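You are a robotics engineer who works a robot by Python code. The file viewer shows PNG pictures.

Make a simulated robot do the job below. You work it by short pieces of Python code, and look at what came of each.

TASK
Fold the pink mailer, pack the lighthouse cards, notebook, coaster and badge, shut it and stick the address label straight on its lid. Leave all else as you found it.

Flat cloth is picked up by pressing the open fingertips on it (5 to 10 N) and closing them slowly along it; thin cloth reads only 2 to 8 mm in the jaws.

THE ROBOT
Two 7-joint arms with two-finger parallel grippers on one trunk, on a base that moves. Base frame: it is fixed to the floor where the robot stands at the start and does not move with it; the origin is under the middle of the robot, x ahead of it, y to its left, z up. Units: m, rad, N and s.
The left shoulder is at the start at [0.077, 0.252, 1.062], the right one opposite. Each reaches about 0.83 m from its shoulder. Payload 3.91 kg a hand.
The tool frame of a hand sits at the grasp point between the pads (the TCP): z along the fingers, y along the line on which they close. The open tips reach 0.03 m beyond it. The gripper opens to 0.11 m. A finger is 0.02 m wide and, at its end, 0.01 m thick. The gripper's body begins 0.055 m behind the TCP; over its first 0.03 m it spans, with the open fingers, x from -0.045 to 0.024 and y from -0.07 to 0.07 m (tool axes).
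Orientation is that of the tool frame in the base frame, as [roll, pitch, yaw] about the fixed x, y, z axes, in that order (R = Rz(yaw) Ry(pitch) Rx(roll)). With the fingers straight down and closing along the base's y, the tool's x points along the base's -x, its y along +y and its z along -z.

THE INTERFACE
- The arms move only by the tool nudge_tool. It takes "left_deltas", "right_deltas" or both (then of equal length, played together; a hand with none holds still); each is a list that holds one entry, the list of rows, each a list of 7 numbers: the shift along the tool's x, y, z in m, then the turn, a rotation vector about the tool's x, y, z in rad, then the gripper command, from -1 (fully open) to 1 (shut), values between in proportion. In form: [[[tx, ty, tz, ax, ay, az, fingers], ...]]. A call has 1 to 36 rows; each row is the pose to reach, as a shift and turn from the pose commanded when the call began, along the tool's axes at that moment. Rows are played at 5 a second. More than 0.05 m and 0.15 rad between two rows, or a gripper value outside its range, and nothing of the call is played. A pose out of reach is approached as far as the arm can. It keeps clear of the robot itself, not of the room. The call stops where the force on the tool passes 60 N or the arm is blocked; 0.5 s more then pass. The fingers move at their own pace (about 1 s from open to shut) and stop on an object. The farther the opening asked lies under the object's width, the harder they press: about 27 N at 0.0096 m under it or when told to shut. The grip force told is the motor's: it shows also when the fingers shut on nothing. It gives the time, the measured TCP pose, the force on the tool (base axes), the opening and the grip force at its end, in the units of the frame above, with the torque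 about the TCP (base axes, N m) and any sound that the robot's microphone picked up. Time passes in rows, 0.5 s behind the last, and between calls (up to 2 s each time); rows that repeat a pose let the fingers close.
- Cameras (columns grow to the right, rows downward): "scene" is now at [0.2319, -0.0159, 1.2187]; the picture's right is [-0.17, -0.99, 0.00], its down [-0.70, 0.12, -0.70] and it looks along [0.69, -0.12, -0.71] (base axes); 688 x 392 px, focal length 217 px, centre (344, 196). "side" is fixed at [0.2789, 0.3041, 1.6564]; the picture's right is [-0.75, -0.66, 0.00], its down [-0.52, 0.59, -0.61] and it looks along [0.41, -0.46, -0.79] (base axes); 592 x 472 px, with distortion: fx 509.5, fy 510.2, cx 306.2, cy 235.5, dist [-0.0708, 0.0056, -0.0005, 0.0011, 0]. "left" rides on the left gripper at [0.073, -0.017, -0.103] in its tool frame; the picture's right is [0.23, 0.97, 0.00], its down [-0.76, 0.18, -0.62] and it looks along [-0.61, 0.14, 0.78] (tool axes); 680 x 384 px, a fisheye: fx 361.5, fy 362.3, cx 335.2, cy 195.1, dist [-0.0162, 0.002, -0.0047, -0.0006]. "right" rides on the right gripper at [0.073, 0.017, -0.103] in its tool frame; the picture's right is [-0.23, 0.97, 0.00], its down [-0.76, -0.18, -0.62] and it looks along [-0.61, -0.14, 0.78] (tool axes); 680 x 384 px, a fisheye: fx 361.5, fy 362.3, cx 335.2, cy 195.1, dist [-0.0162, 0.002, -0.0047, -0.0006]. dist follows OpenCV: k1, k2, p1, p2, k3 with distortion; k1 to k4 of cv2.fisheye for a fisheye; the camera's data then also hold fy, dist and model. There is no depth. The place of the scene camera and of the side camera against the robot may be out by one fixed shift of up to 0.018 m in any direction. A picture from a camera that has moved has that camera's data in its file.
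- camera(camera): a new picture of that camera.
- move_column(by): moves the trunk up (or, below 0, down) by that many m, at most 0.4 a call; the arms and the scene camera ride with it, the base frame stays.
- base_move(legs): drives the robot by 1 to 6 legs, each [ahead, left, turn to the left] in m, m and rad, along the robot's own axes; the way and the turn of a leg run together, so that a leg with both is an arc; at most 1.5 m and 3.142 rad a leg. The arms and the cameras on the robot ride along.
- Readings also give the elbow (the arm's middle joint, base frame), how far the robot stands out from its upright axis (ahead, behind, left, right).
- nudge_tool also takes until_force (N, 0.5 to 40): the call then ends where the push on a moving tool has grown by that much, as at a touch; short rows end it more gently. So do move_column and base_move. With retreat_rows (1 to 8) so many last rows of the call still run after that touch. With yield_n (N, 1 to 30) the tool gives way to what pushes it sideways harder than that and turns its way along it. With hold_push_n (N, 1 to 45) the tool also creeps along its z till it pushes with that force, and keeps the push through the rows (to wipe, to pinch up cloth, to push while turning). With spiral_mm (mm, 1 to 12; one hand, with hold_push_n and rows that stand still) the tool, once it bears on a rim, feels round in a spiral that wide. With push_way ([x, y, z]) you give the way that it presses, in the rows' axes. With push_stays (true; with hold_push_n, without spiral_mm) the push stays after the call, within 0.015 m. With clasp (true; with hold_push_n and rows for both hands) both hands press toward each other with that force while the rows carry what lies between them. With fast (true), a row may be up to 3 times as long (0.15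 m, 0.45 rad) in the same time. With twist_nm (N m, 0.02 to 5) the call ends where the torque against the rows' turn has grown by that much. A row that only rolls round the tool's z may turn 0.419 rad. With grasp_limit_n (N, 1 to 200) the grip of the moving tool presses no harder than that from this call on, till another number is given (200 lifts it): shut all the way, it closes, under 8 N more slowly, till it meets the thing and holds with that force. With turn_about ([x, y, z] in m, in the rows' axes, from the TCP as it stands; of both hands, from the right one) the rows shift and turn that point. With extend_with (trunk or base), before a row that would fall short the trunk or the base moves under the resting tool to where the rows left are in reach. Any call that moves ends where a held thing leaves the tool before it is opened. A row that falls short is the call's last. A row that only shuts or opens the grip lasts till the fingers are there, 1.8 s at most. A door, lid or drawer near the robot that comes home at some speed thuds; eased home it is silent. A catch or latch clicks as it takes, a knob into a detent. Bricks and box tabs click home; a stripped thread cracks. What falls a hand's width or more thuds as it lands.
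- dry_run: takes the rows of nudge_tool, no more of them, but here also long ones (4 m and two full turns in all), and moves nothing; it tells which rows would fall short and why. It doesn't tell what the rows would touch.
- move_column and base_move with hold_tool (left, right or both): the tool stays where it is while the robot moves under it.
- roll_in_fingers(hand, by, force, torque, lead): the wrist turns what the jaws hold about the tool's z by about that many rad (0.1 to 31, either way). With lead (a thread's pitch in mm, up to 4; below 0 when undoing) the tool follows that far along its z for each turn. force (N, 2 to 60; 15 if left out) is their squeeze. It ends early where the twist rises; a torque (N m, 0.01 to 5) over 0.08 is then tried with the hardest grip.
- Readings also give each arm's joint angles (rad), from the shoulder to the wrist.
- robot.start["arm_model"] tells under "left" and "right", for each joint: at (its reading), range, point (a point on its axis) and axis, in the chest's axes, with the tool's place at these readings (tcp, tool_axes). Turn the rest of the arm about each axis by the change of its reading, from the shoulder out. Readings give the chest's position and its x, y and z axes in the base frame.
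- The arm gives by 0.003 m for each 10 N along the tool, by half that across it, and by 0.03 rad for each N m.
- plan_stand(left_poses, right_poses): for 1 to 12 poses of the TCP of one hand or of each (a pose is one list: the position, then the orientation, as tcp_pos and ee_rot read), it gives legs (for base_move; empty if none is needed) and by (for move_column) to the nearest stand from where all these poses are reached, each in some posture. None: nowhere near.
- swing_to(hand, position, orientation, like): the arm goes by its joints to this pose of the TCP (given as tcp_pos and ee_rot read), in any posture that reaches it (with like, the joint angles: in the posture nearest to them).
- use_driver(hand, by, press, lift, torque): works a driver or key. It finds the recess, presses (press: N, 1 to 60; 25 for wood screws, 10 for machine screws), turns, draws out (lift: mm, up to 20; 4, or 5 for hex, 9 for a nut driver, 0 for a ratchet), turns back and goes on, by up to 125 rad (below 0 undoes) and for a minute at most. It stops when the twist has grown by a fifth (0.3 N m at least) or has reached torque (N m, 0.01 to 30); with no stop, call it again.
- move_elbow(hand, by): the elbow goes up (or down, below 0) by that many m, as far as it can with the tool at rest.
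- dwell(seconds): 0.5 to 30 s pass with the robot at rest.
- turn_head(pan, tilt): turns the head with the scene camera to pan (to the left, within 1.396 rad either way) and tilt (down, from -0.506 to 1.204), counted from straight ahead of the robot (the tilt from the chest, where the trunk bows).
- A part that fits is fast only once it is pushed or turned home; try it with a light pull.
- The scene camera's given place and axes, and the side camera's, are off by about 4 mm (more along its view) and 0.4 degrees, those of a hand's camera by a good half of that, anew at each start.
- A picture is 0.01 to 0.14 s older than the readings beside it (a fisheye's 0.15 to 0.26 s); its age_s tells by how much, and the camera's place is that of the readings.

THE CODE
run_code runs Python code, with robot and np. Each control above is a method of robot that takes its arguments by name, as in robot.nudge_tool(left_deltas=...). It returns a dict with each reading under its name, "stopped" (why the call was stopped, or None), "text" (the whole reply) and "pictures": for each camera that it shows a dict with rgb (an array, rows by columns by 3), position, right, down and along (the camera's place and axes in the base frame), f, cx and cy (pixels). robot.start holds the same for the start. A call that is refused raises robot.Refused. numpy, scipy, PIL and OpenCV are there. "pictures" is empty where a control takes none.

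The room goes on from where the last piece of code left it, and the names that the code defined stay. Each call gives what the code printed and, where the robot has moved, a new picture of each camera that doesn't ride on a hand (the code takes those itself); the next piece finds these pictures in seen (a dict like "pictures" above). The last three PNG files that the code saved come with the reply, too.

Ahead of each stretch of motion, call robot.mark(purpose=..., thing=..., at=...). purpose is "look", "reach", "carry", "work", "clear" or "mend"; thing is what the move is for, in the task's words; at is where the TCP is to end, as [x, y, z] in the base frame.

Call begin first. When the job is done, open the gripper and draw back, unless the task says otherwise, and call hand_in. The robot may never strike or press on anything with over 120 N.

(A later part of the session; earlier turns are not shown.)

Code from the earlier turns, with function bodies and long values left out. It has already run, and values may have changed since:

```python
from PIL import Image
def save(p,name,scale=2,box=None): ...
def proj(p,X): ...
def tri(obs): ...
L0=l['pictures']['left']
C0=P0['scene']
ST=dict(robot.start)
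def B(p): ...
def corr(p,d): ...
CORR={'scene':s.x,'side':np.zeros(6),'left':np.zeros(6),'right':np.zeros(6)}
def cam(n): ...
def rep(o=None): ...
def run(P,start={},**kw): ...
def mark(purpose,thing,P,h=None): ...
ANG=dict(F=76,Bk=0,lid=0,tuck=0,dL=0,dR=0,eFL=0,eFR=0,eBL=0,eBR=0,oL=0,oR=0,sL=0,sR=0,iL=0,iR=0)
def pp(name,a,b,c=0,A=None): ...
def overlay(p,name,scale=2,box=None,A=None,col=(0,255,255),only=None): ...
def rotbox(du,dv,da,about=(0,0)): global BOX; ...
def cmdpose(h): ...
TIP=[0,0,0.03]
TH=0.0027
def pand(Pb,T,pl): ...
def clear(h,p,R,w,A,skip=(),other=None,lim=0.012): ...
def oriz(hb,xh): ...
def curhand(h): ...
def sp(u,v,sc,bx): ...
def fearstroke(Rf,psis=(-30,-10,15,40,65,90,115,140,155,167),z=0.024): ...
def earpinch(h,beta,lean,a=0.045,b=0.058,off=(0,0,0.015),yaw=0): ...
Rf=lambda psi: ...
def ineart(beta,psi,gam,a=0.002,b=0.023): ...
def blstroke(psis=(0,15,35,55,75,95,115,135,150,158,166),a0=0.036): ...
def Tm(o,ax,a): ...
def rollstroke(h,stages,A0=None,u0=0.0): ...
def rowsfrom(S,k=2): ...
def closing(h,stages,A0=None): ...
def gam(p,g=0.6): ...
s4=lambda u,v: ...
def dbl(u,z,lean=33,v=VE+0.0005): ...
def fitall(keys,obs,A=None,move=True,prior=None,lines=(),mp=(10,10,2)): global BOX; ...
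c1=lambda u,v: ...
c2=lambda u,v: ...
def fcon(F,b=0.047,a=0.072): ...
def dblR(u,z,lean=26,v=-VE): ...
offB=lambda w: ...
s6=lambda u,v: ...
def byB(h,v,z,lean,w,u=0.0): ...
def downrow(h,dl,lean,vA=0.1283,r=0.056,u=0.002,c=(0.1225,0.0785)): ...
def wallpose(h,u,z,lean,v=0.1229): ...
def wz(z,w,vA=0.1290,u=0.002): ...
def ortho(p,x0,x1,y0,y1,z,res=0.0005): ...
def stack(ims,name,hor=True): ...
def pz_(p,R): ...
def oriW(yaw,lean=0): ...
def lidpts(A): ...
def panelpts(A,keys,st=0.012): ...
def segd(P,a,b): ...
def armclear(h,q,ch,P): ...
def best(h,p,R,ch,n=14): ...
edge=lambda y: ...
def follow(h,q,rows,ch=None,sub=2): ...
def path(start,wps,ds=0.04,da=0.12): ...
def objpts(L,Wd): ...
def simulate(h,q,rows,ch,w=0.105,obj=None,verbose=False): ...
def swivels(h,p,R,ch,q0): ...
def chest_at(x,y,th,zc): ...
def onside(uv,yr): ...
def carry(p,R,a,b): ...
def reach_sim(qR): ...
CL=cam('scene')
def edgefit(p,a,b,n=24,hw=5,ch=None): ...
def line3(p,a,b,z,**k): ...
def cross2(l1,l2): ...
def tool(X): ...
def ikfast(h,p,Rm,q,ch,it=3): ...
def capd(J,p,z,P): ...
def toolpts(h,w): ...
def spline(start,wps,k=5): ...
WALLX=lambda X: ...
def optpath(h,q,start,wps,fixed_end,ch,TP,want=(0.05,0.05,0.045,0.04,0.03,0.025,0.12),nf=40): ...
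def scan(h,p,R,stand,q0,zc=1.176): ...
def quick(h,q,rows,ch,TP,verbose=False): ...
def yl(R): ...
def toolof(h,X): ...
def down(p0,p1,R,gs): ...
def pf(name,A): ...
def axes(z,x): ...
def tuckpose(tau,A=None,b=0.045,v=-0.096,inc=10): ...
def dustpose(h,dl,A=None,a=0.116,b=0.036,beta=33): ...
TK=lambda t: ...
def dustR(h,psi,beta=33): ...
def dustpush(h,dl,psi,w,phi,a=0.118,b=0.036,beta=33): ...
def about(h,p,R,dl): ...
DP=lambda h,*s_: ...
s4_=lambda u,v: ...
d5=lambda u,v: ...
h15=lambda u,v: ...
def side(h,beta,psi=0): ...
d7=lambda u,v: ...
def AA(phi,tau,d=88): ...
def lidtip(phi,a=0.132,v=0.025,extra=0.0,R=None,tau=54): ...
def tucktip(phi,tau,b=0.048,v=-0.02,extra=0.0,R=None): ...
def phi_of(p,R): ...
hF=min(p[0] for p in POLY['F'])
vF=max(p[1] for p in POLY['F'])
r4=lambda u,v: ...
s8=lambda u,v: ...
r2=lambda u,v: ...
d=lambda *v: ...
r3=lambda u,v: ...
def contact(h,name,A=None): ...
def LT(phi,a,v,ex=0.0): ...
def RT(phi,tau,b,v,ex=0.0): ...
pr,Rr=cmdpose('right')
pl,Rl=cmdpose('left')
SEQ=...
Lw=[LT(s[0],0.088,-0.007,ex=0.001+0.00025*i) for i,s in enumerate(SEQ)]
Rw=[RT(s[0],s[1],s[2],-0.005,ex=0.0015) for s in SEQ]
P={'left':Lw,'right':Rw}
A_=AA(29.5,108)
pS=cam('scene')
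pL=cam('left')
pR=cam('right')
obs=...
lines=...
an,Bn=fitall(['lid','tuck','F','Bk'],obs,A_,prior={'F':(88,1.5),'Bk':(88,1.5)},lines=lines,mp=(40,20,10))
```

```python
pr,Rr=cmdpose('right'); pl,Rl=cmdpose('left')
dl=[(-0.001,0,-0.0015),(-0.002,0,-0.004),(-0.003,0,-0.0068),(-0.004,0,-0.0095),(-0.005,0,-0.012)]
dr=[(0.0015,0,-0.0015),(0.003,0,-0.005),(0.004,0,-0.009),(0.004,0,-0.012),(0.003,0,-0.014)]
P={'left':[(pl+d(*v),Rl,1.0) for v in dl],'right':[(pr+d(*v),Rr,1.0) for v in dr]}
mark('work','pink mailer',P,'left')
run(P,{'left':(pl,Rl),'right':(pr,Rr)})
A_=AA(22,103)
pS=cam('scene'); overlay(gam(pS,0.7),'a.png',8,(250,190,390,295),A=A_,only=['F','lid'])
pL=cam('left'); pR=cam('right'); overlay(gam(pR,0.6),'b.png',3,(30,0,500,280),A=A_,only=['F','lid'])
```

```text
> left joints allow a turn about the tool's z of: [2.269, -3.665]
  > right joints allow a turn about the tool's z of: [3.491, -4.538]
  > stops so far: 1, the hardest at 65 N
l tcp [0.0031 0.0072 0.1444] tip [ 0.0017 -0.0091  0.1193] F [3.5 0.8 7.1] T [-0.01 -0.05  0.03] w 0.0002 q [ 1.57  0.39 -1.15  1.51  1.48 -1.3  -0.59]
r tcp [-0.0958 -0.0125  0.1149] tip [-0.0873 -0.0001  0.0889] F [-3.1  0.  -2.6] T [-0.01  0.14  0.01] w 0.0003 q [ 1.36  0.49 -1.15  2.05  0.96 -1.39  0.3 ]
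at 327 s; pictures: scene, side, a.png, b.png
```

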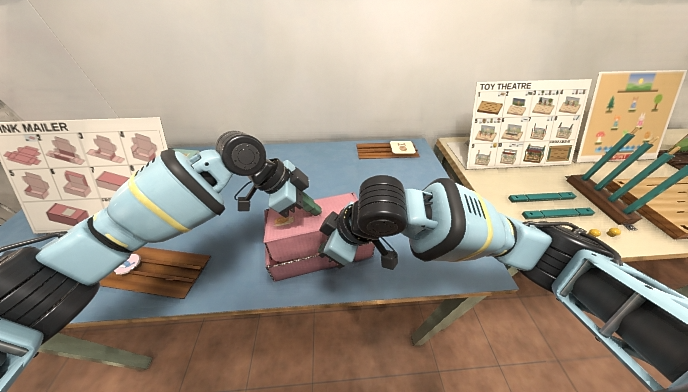

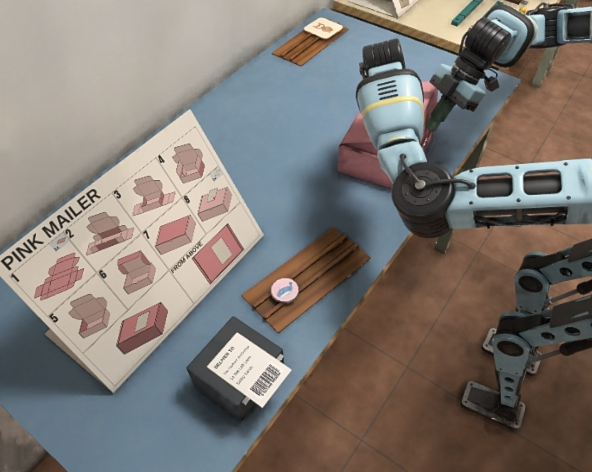

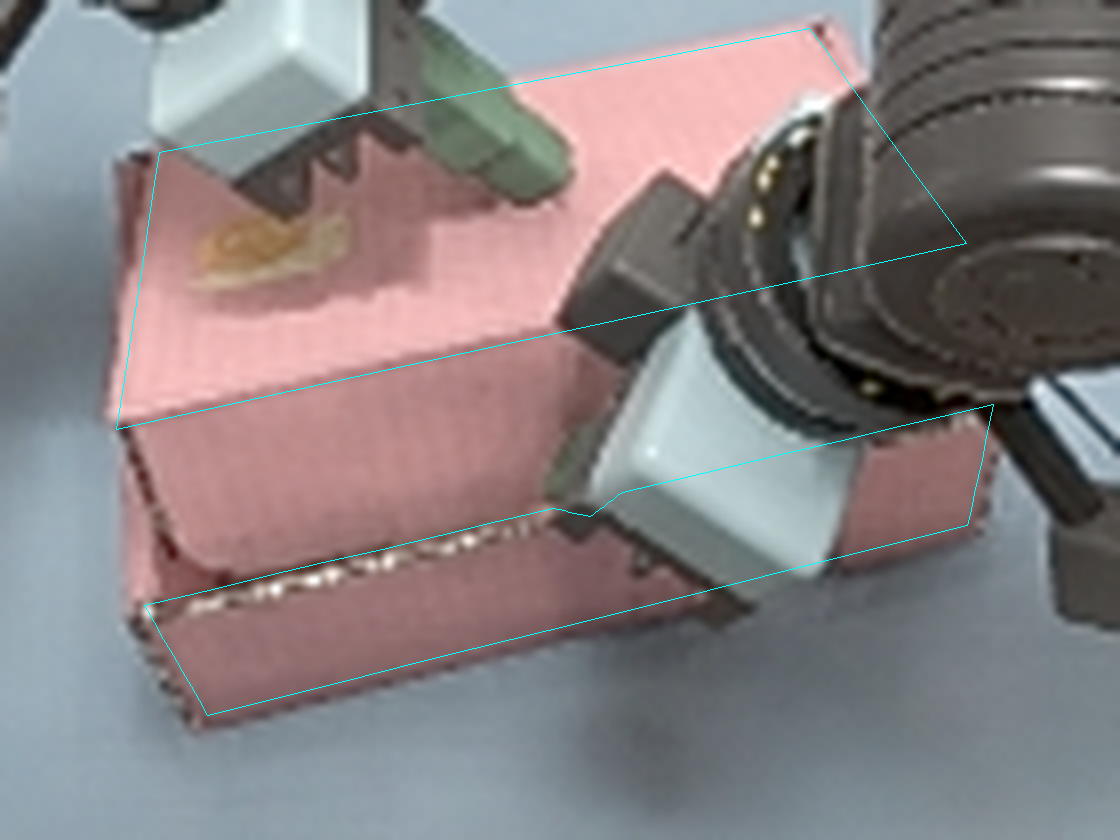

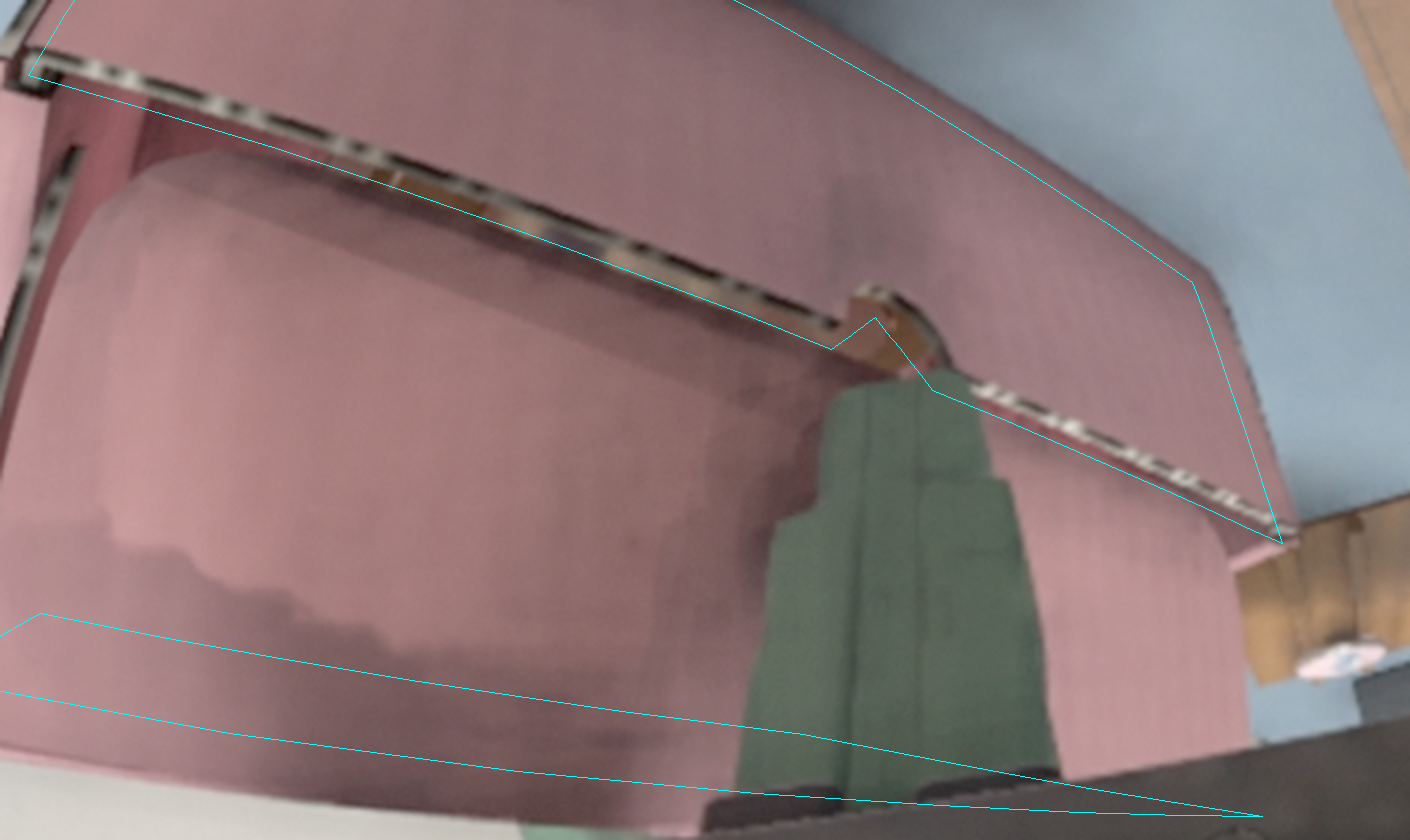

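```python
rotbox(-0.0035,0,0)
ANG.update(Bk=89.5,lid=180-89.5-23.3,tuck=103); print(contact('left','lid'),contact('right','tuck')); rep()
pr,Rr=cmdpose('right'); pl,Rl=cmdpose('left')
phs=[21,18.5,16,13,10,7,4.5,2.5,1]
Lw=[LT(p,0.091,-0.009,ex=0.003) for p in phs]
print('now',B(pl+Rl.apply(TIP)))
for p,l in zip(phs,Lw): print(p,B(l[0]+l[1].apply(TIP)),clear('left',l[0],l[1],0,AA(p,92),skip=(('f','lid'),)))
```

```text
(array([ 0.0961,  0.0001, -0.0013]), array([-0.0041,  0.0001,  0.1138])) (array([0.0467, 0.0011, 0.0026]), array([-0.0705,  0.0011,  0.0938]))
  > left joints allow a turn about the tool's z of: [2.269, -3.665]
  > right joints allow a turn about the tool's z of: [3.491, -4.538]
  > stops so far: 1, the hardest at 65 N
l tcp [0.0066 0.0072 0.1444] tip [ 0.0052 -0.0091  0.1193] F [3.5 0.8 7.1] T [-0.01 -0.05  0.03] w 0.0002 q [ 1.57  0.39 -1.15  1.51  1.48 -1.3  -0.59]
r tcp [-0.0923 -0.0125  0.1149] tip [-0.0838 -0.0001  0.0889] F [-3.1  0.  -2.6] T [-0.01  0.14  0.01] w 0.0003 q [ 1.36  0.49 -1.15  2.05  0.96 -1.39  0.3 ]
now [ 0.0034 -0.0095  0.1161]
21 [ 0.0016 -0.009   0.1148] {}
18.5 [-0.0001 -0.009   0.1108] {}
16 [-0.0016 -0.009   0.1068] {}
13 [-0.0032 -0.009   0.1019] {}
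10 [-0.0045 -0.009   0.0969] {}
7 [-0.0055 -0.009   0.0918] {}
4.5 [-0.0062 -0.009   0.0875] {}
2.5 [-0.0066 -0.009   0.084 ] {}
1 [-0.0067 -0.009   0.0814] {}
at 327 s; pictures: none, as the robot has not moved
```

```python
pD=cam('side'); save(pD,'a.png',8,(175,305,305,435)); save(pD,'b.png',6,(95,150,275,365))
for n in ['CL','L0','C0','S0','SLs']:
    p=globals()[n]; print(n,np.round(p['position'],3),np.round(p['along'],2),proj(p,[0.56,0.13,0.86]).round())
```

```text
CL [ 0.519 -0.047  1.416] [ 0.66  0.23 -0.72] [[272. 345.]]
L0 [0.456 0.064 1.163] [ 0.61  0.14 -0.78] [[381.  85.]]
C0 [ 0.232 -0.016  1.219] [ 0.69 -0.12 -0.71] [[251. 214.]]
S0 [0.279 0.304 1.656] [ 0.41 -0.46 -0.79] [[248. 382.]]
SLs [0.279 0.311 1.65 ] [ 0.41 -0.46 -0.79] [[250. 378.]]
at 327 s; pictures: a.png, b.png
```

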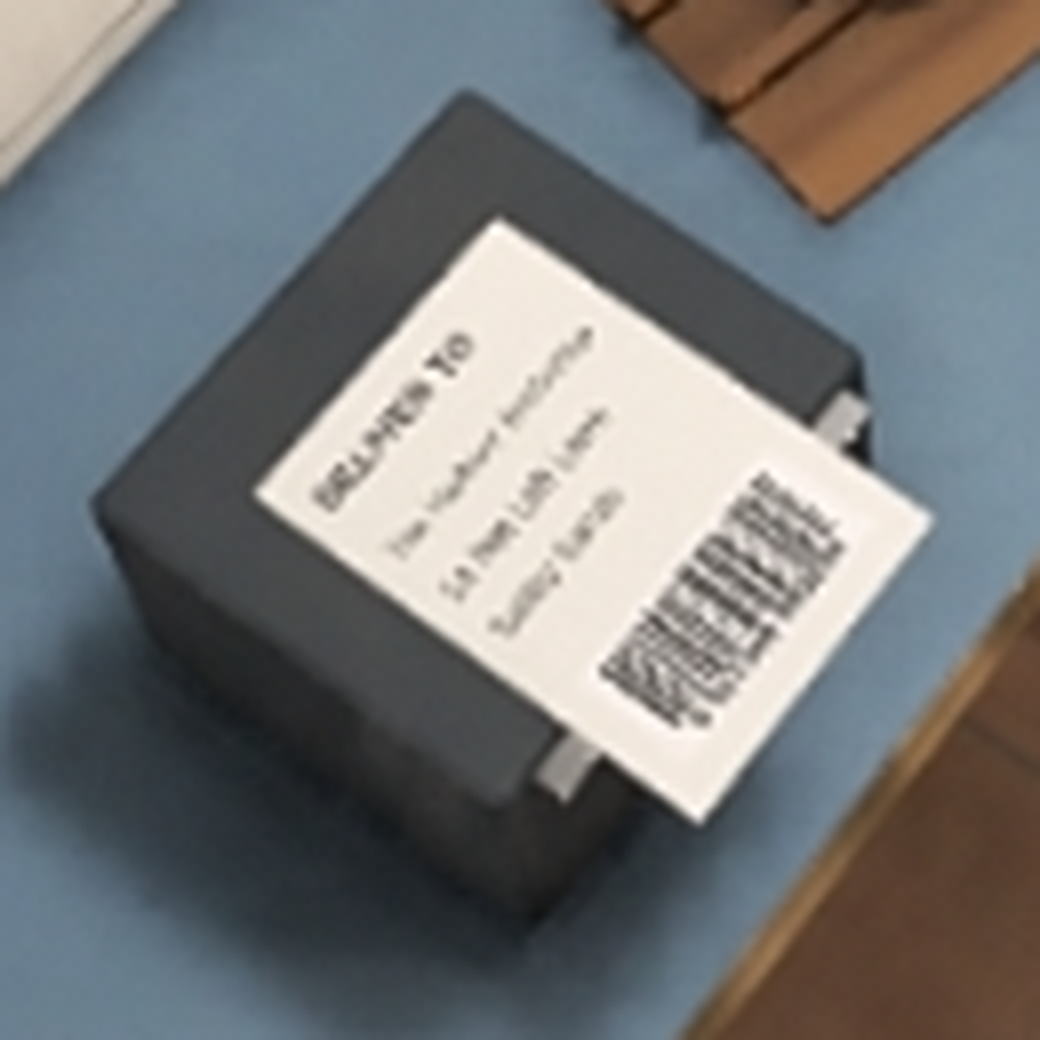

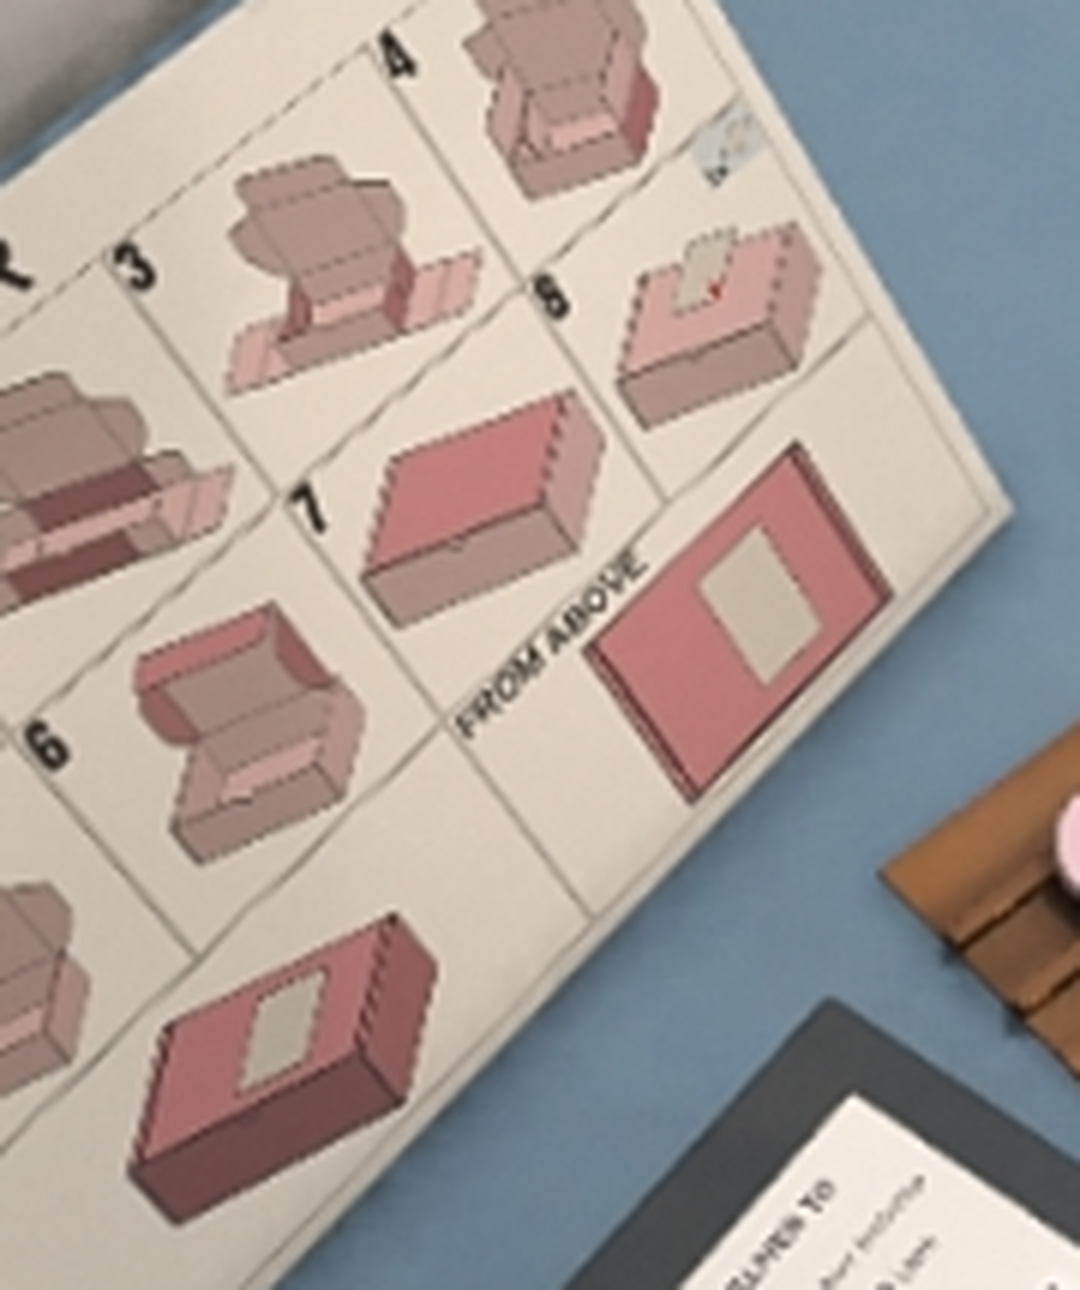

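```python
phs=[20.5,18,15.5,12.5,9.5,6.5,4,2]
Lw=[LT(p,0.091,-0.009,ex=0.0035) for p in phs]
dr=[(-0.001,0,-0.001),(-0.004,0,0.0),(-0.013,-0.002,0.005),(-0.026,-0.012,0.016),(-0.036,-0.035,0.032),(-0.040,-0.065,0.048),(-0.040,-0.092,0.060),(-0.039,-0.108,0.066)]
P={'left':Lw,'right':[(pr+d(*v),Rr,1.0) for v in dr]}
print([round(float(x[0][3]),2) for x in follow('right',np.array(ST['right_joint angles']),P['right'])])
mark('work','pink mailer',P,'left')
run(P,{'left':(pl,Rl),'right':(pr,Rr)})
A_=AA(2,92)
pS=cam('scene'); overlay(gam(pS,0.7),'a.png',8,(250,190,390,295),A=A_,only=['F','lid'])
pL=cam('left'); pR=cam('right'); save(gam(pR,0.6),'b.png',2);save(gam(pL,0.6),'c.png',2)
```

```text
[2.04, 2.06, 2.1, 2.16, 2.23, 2.27, 2.29, 2.29]
  > left joints allow a turn about the tool's z of: [2.269, -3.665]
  > right joints allow a turn about the tool's z of: [2.967, -3.316]
  > stops so far: 1, the hardest at 65 N
l tcp [-0.0057  0.0079  0.108 ] tip [-0.0073 -0.0084  0.0829] F [1.2 0.8 3.6] T [ 0.   -0.05  0.  ] w 0.0002 q [ 1.51  0.4  -1.17  1.53  1.43 -1.25 -0.59]
r tcp [-0.1313 -0.1212  0.1819] tip [-0.1226 -0.1089  0.156 ] F [ 0.2 -0.1  0.3] T [-0.02 -0.02  0.02] w 0.0003 q [ 1.37  0.84 -0.94  2.3   1.24 -1.42  0.23]
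at 329 s; pictures: scene, side, a.png, b.png, c.png
```

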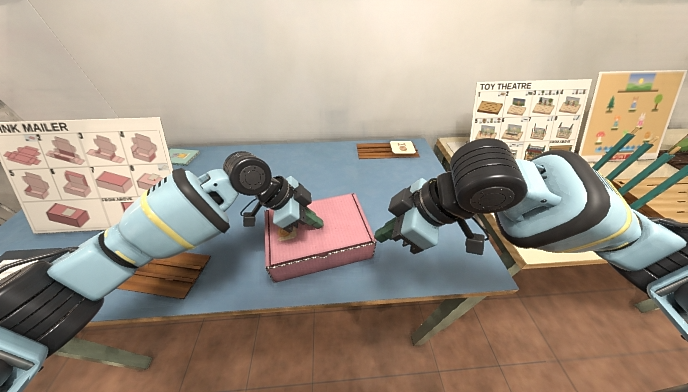

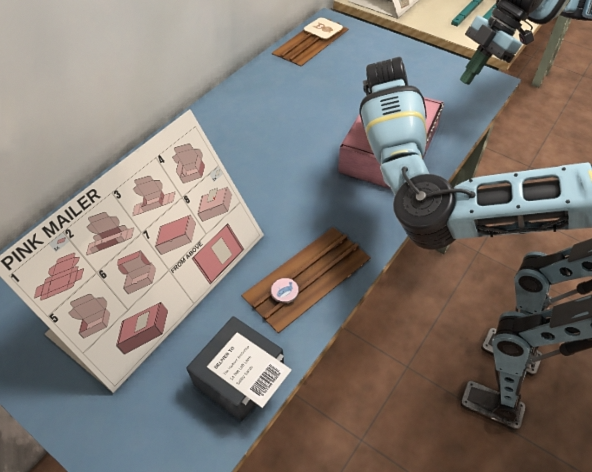

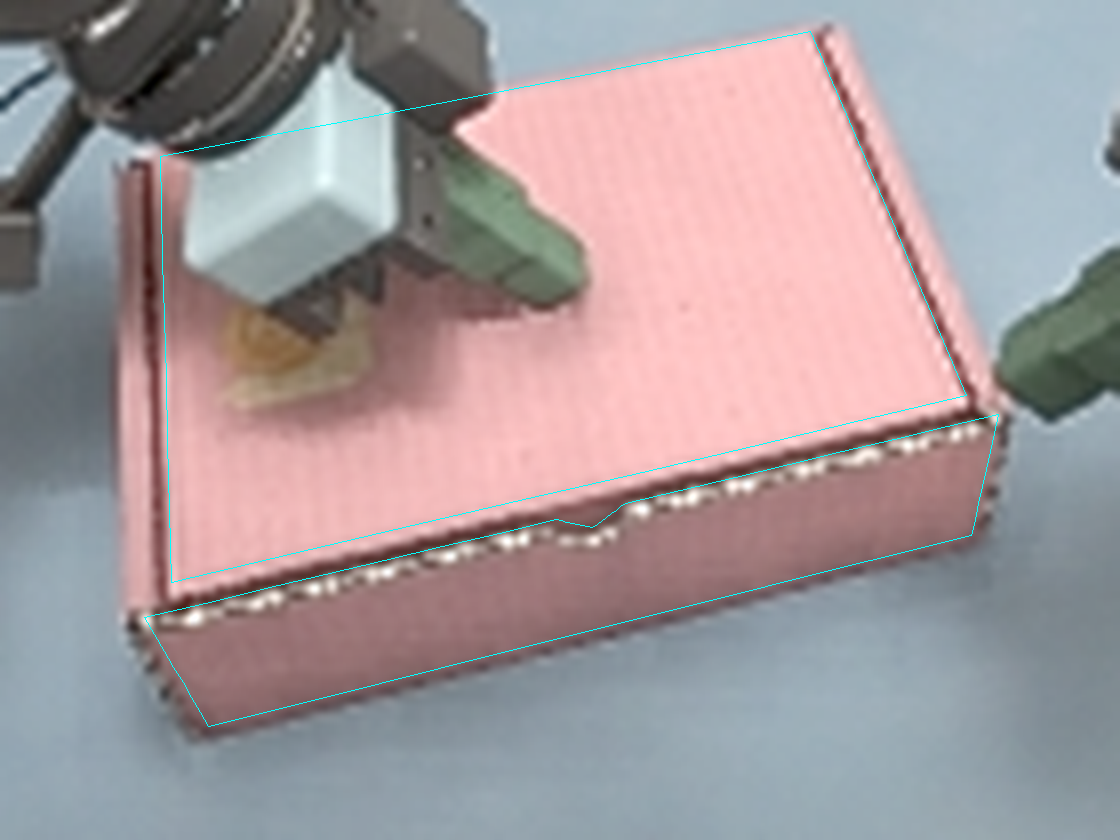

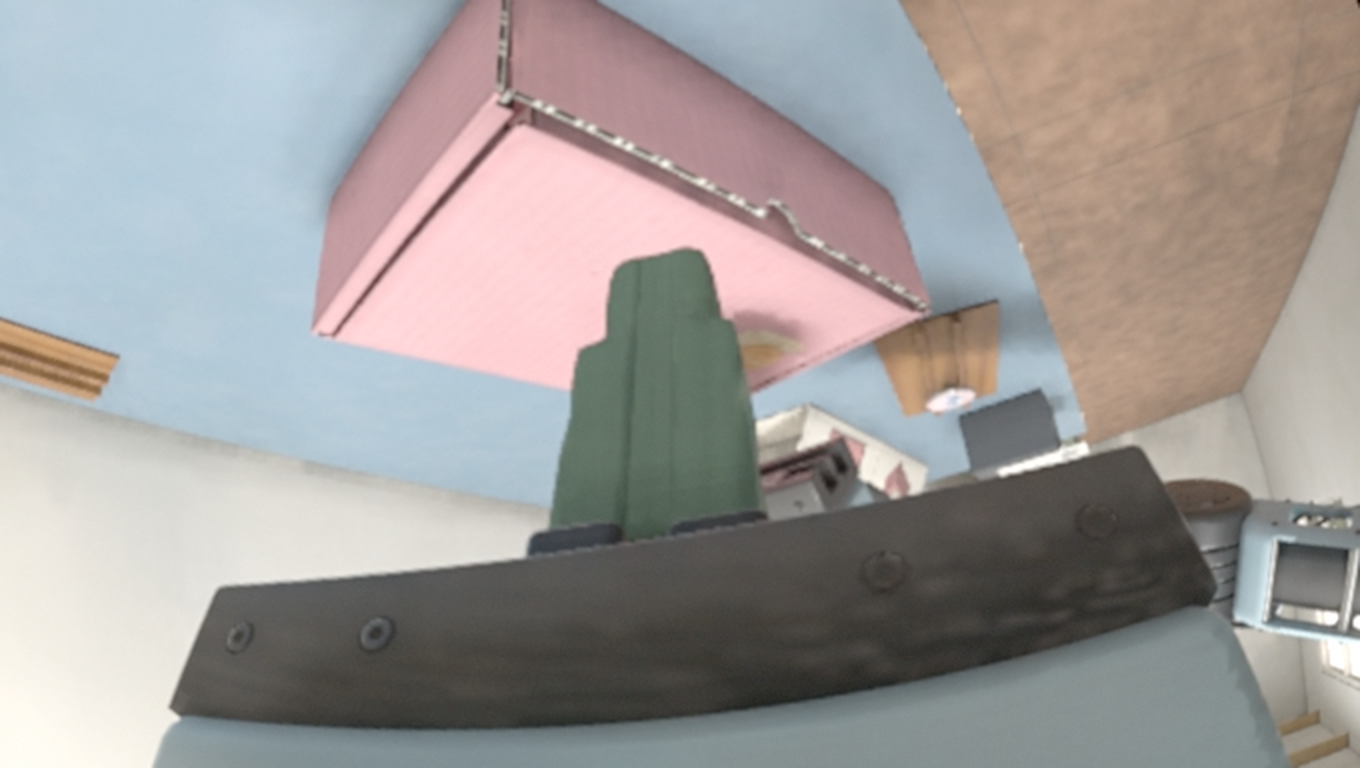

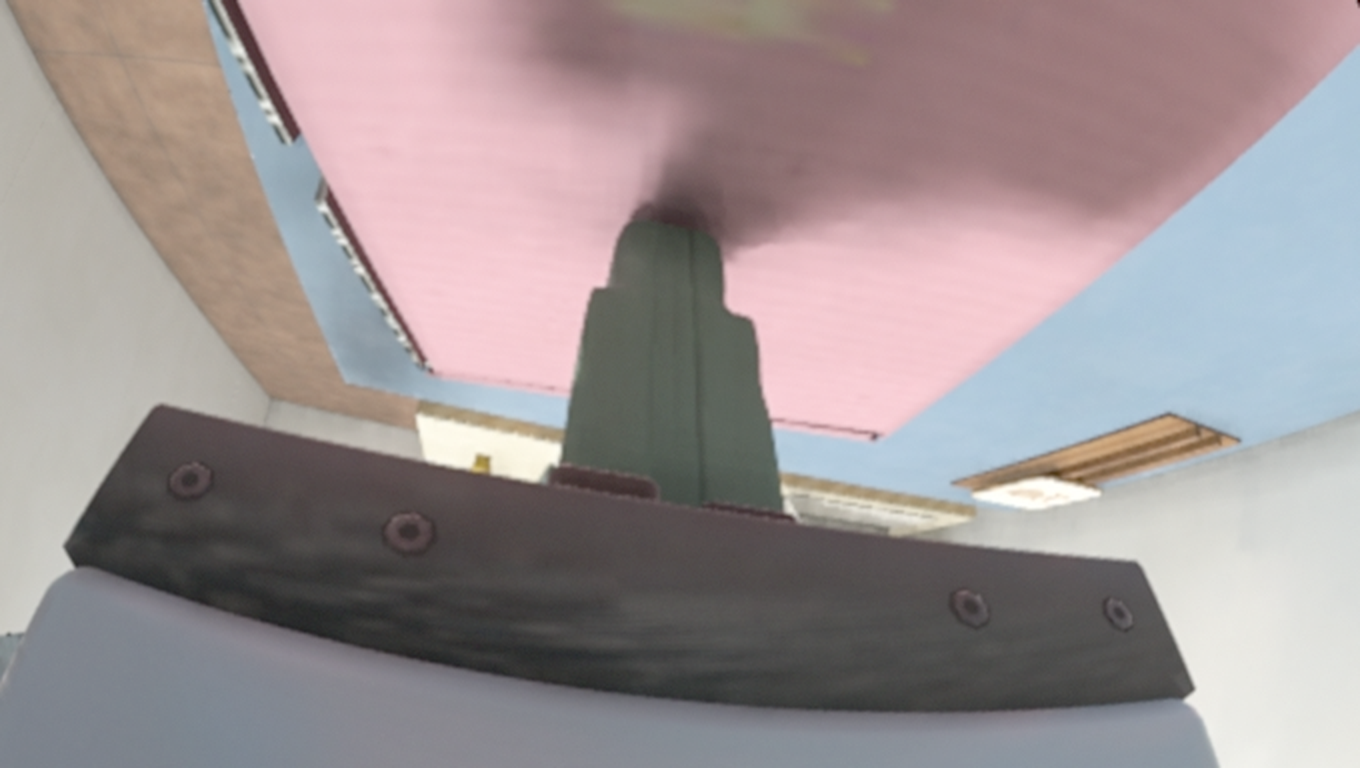

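```python
pl,Rl=cmdpose('left')
P={'left':[(pl+d(0,0,-z),Rl,1.0) for z in(0.002,0.004,0.006,0.008)]}
mark('work','pink mailer',P,'left')
run(P,{'left':(pl,Rl)},until_force=7)
pR=cam('right'); save(gam(pR,0.6),'b.png',4,(140,0,480,210))
```

```text
STOPPED: stopped in row 4 (left hand): the force on the tool changed by as much as was asked; the commanded pose now lies on the row's line, as far along as the tool got
  > left joints allow a turn about the tool's z of: [2.269, -3.665]
  > stops so far: 1, the hardest at 65 N
  > stopped in row 4 (left hand): the force on the tool changed by as much as was asked; the commanded pose now lies on the row's line, as far along as the tool got
l tcp [-0.006   0.0063  0.1043] tip [-0.0074 -0.01    0.0792] F [ 0.7 -0.2  1.5] T [-0.01 -0.04  0.01] w 0.0002 q [ 1.5   0.4  -1.17  1.53  1.43 -1.24 -0.6 ]
r tcp [-0.1313 -0.121   0.1817] tip [-0.1226 -0.1087  0.1558] F [-0.3 -1.1 -0.2] T [ 0.01 -0.01  0.02] w 0.0003 q [ 1.38  0.84 -0.94  2.3   1.24 -1.42  0.23]
at 331 s; pictures: scene, side, b.png
```

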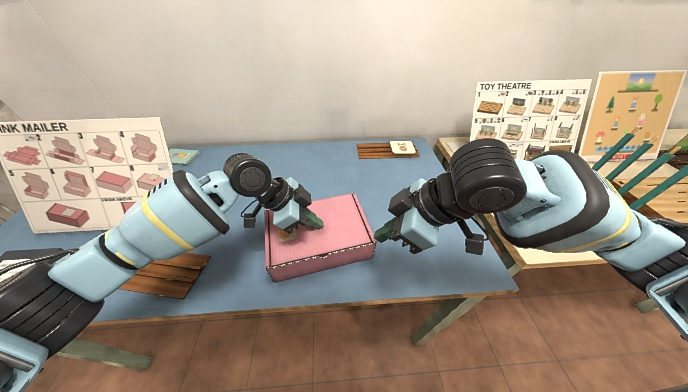

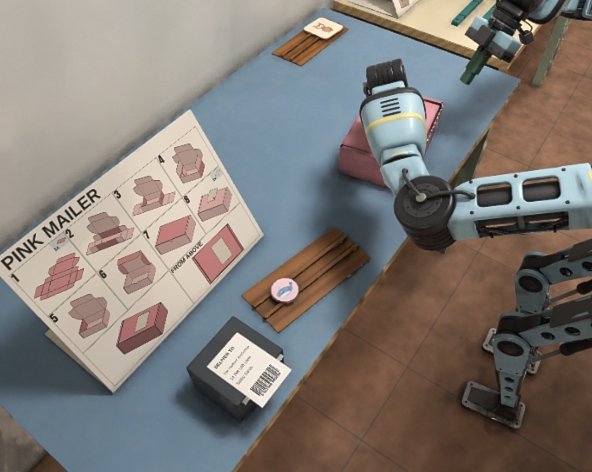

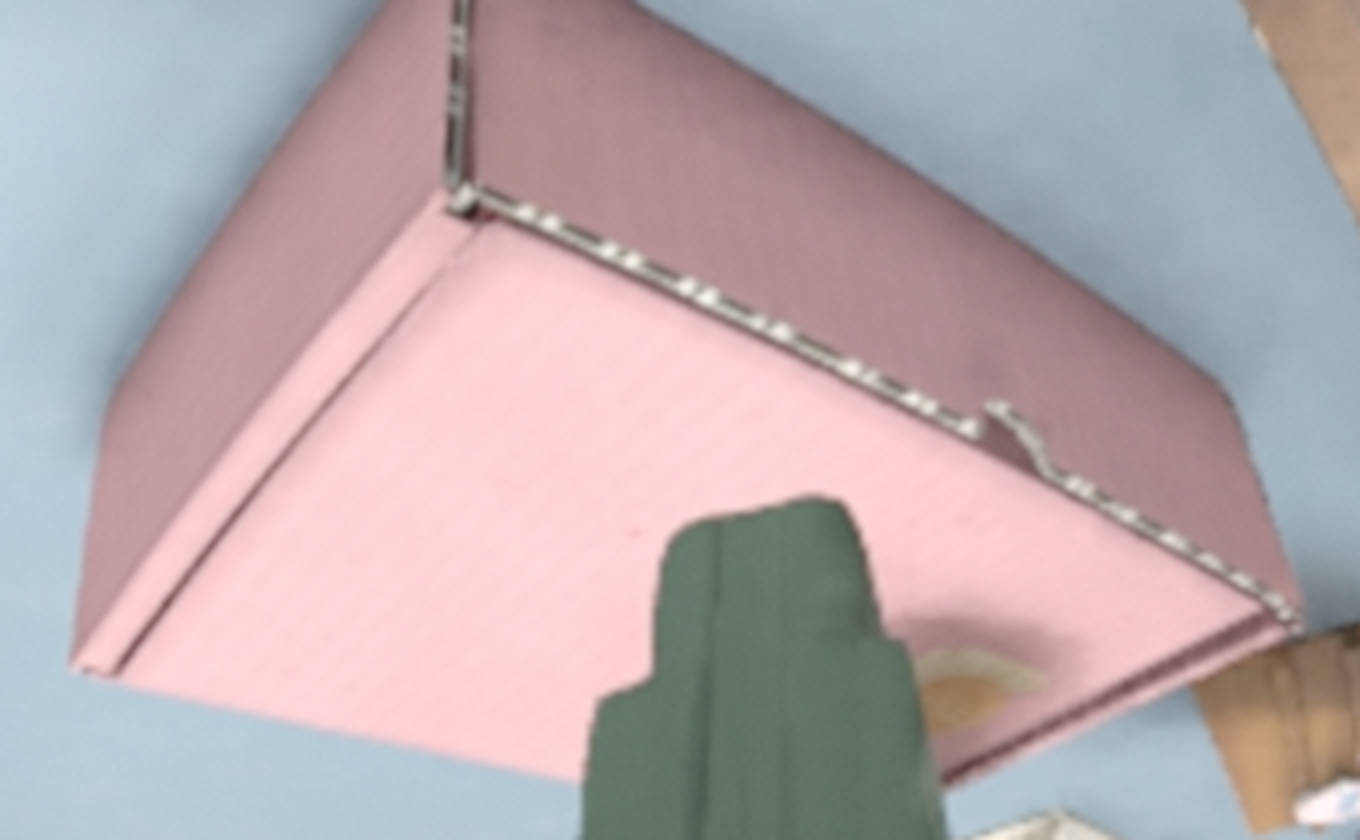

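```python
def crop(p,X,r,sc,g=0.8):
    u,v=proj(p,X)[0]; bx=(int(u-r),int(v-r),int(u+r),int(v+r)); im=Image.fromarray(gam(p,g)['rgb']).crop(bx); return im.resize((im.width*sc,im.height*sc),Image.LANCZOS),bx
im,bL=crop(L0,[0.57,0.14,0.85],100,5); im.save('a.png'); print(bL)
im,bC=crop(C0,[0.57,0.14,0.85],50,10); im.save('b.png'); print(bC)
im,bCL=crop(CL,[0.57,0.14,0.85],45,11); im.save('c.png'); print(bCL)
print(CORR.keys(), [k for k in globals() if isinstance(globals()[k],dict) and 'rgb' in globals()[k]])
```

```text
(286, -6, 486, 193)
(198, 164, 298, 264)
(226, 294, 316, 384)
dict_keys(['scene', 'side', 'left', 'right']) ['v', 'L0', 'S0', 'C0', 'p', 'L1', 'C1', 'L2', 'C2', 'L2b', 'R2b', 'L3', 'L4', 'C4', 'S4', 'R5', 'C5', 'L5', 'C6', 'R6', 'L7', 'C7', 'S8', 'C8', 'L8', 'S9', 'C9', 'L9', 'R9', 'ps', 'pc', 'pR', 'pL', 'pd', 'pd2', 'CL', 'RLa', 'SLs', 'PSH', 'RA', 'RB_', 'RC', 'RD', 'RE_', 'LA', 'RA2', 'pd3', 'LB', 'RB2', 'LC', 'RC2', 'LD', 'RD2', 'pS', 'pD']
at 331 s; pictures: a.png, b.png, c.png
```

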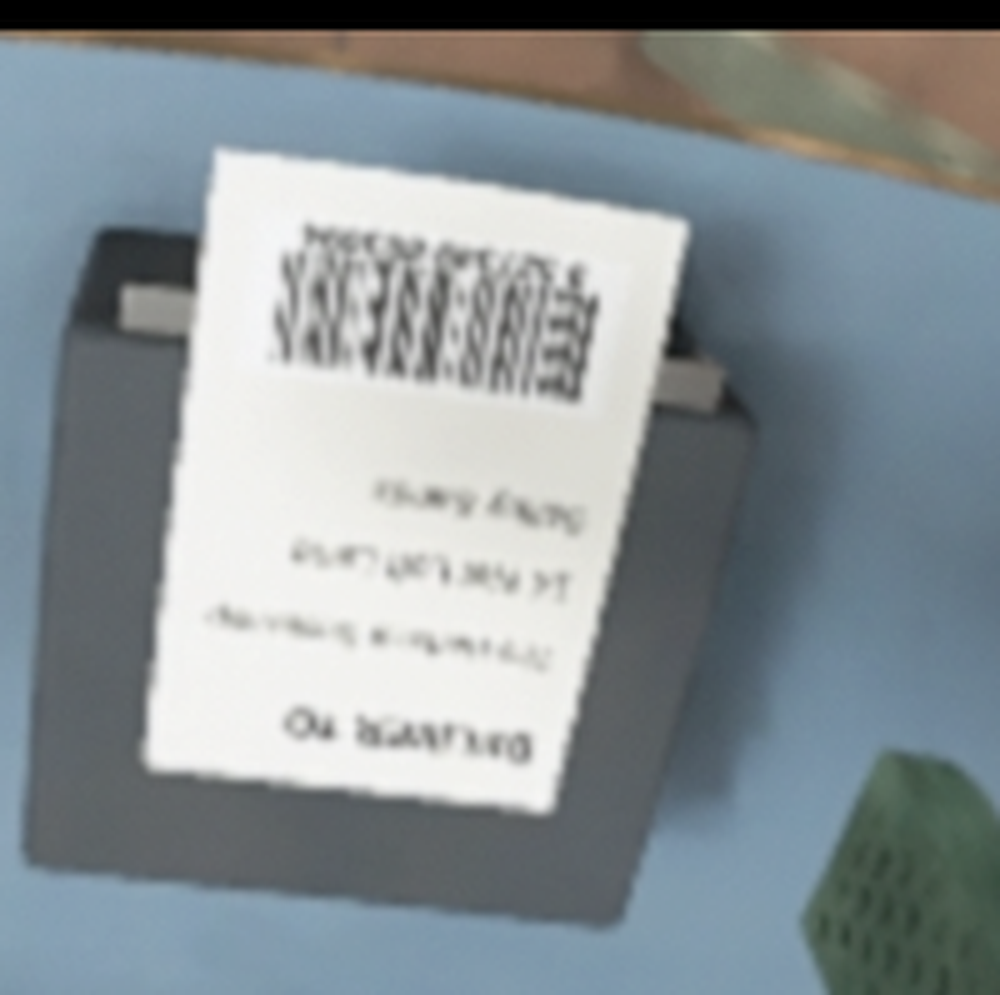

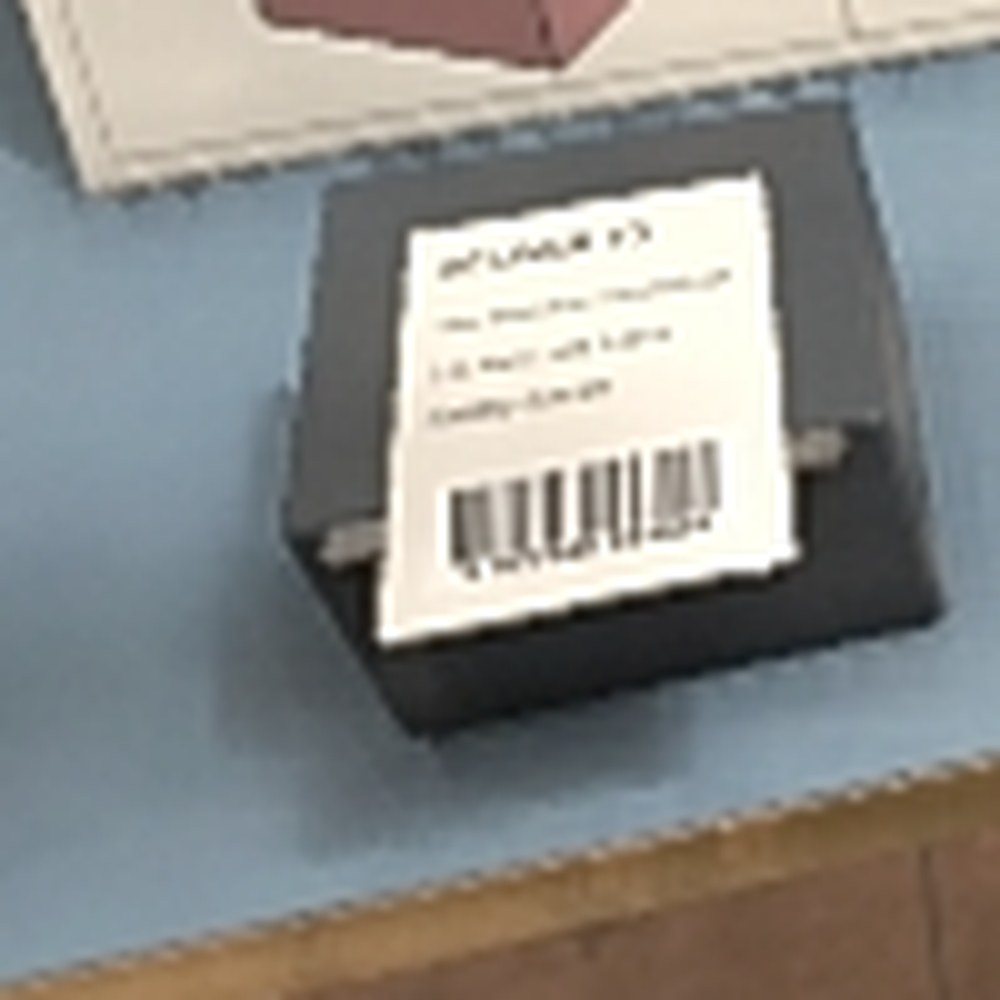

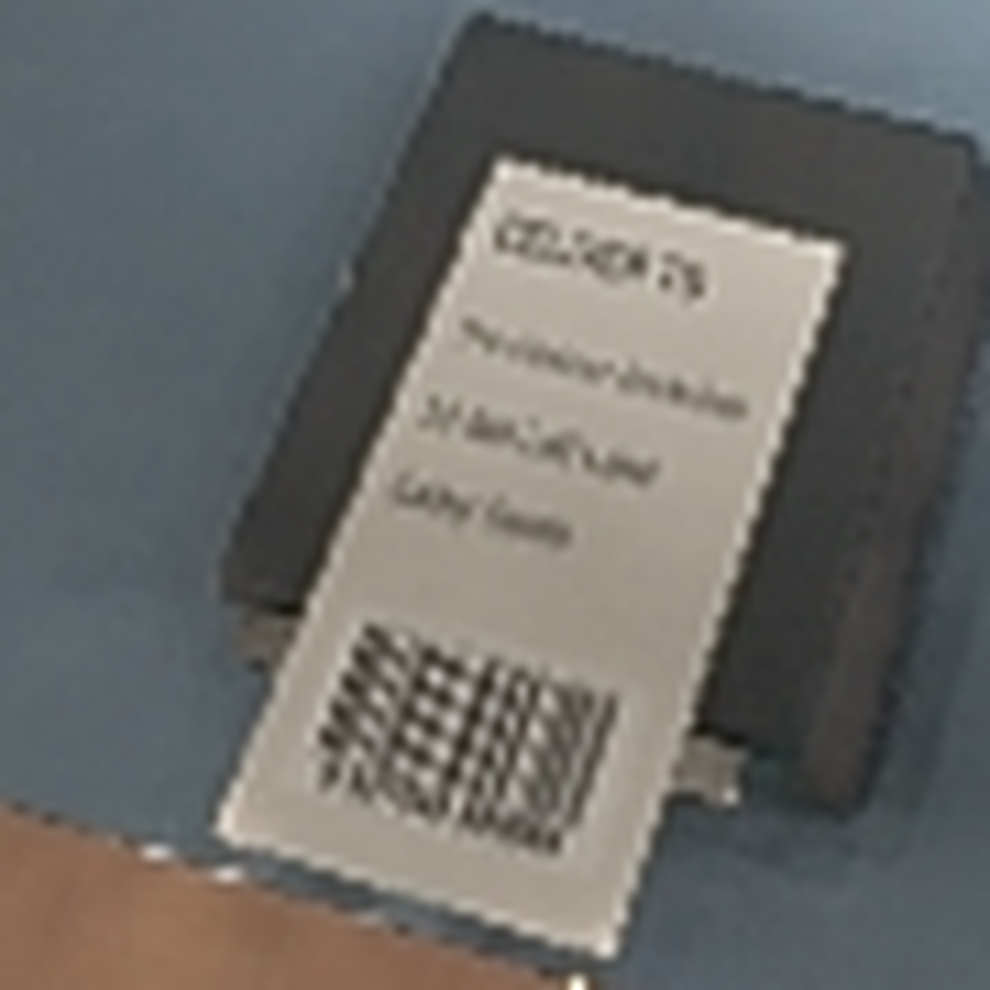

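```python
print(CORR)
L0c=corr(L0,CORR['left']); C0c=corr(C0,CORR['scene'])
f1=lambda u,v:(L0c,sp(u,v,5,(286,-6))); f2=lambda u,v:(C0c,sp(u,v,10,(198,164))); f3=lambda u,v:(CL,sp(u,v,11,(226,294))); f4=lambda u,v:(pD,sp(u,v,8,(175,305)))
OB={'TL':[(553,813),(411,232),(496,157),(253,492)],'TR':[(143,769),(763,176),(848,243),(499,217)],'BR':[(216,149),(803,556),(612,960),(936,518)],'BL':[(689,220),(379,645),(214,838),(701,824)],
    'dFL':[(622,926),(328,186),(472,10),(92,500)],'dFR':[(22,862),(850,102),(975,140),(466,88)],'dNR':[(66,326),(888,422),(800,760),(860,352)],'dNL':[(755,430),(283,535),(218,596),(500,810)],
    'barL':[(725,364),(328,566),(222,655),(567,803)],'barR':[(120,284),(850,455),(735,805),(873,410)]}
LB_={}
for k,v in OB.items():
    X,e=tri([f(*uv) for f,uv in zip((f1,f2,f3,f4),v)]); LB_[k]=X; print(k,X.round(4),e)
print('w',np.linalg.norm(LB_['TL']-LB_['TR']),np.linalg.norm(LB_['BL']-LB_['BR']),'l',np.linalg.norm(LB_['TL']-LB_['BL']),np.linalg.norm(LB_['TR']-LB_['BR']))
ax=(LB_['TL']+LB_['TR']-LB_['BL']-LB_['BR'])/2; print(ax,np.degrees(np.arctan2(ax[1],ax[0])),np.degrees(np.arcsin(ax[2]/np.linalg.norm(ax))))
print(tri([f2(415,742),f4(527,935)]), tri([f2(945,615),f1(98,232)]))
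```

```text
{'scene': array([-0.0066,  0.0049,  0.0099, -0.0062, -0.0007,  0.0005]), 'side': array([-0.0048,  0.0076,  0.0021,  0.0006,  0.0019,  0.0002]), 'left': array([0.0018, 0.0025, 0.0031, 0.0065, 0.0022, 0.0002]), 'right': array([ 0.0014, -0.0027, -0.0012,  0.0012, -0.0017,  0.0033])}
TL [0.6209 0.1646 0.8773] [0.0016, 0.0029, 0.0018, 0.0015]
TR [0.6296 0.0883 0.8754] [0.0011, 0.0019, 0.0014, 0.0012]
BR [0.5152 0.0759 0.8753] [0.0012, 0.0032, 0.002, 0.0018]
BL [0.507  0.1523 0.8749] [0.0015, 0.0023, 0.0012, 0.0015]
dFL [0.6456 0.1879 0.8731] [0.0019, 0.0024, 0.0016, 0.0008]
dFR [0.6572 0.0707 0.8728] [0.0021, 0.0025, 0.003, 0.0016]
dNR [0.5508 0.0592 0.873 ] [0.0018, 0.0016, 0.0013, 0.002]
dNL [0.5384 0.1756 0.8737] [0.0006, 0.0022, 0.0013, 0.0019]
barL [0.5297 0.1668 0.8737] [0.0016, 0.0028, 0.0022, 0.0011]
barR [0.5409 0.0667 0.8743] [0.0017, 0.0022, 0.0015, 0.002]
w 0.07689873162877929 0.07684564858755065 l 0.11454070937419747 0.11509949360565941
[0.1141 0.0123 0.0012] 6.168337061478179 0.5963933745880485
(array([0.543 , 0.1776, 0.7947]), [0.0021, 0.0021]) (array([0.5487, 0.0576, 0.8096]), [0.0008, 0.0008])
at 331 s; pictures: none, as the robot has not moved
```

```python
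Xc=tri([(pD,sp(743,621,6,(95,150)))]+[(C0c,proj(C0c,[0.79,-0.06,0.83])[0])])[0]
ims=[]
for p in [C0c,CL,L0c,pD]:
    u,v=proj(p,[0.795,-0.035,0.845])[0]; print(u,v)
    r=45; bx=(int(u-r),int(v-r),int(u+r),int(v+r)); print(bx); im=Image.fromarray(p['rgb']).crop(bx); ims.append(im.resize((im.width*8,im.height*8),Image.LANCZOS))
stack(ims[:2],'a.png'); stack(ims[2:],'b.png')
```

```text
320.95398227011594 148.00889764908618
(275, 103, 365, 193)
372.381633210459 272.18684419861484
(327, 227, 417, 317)
197.0619233827467 228.44634372590986
(152, 183, 242, 273)
225.9017381599089 245.84296341151978
(180, 200, 270, 290)
at 331 s; pictures: a.png, b.png
```

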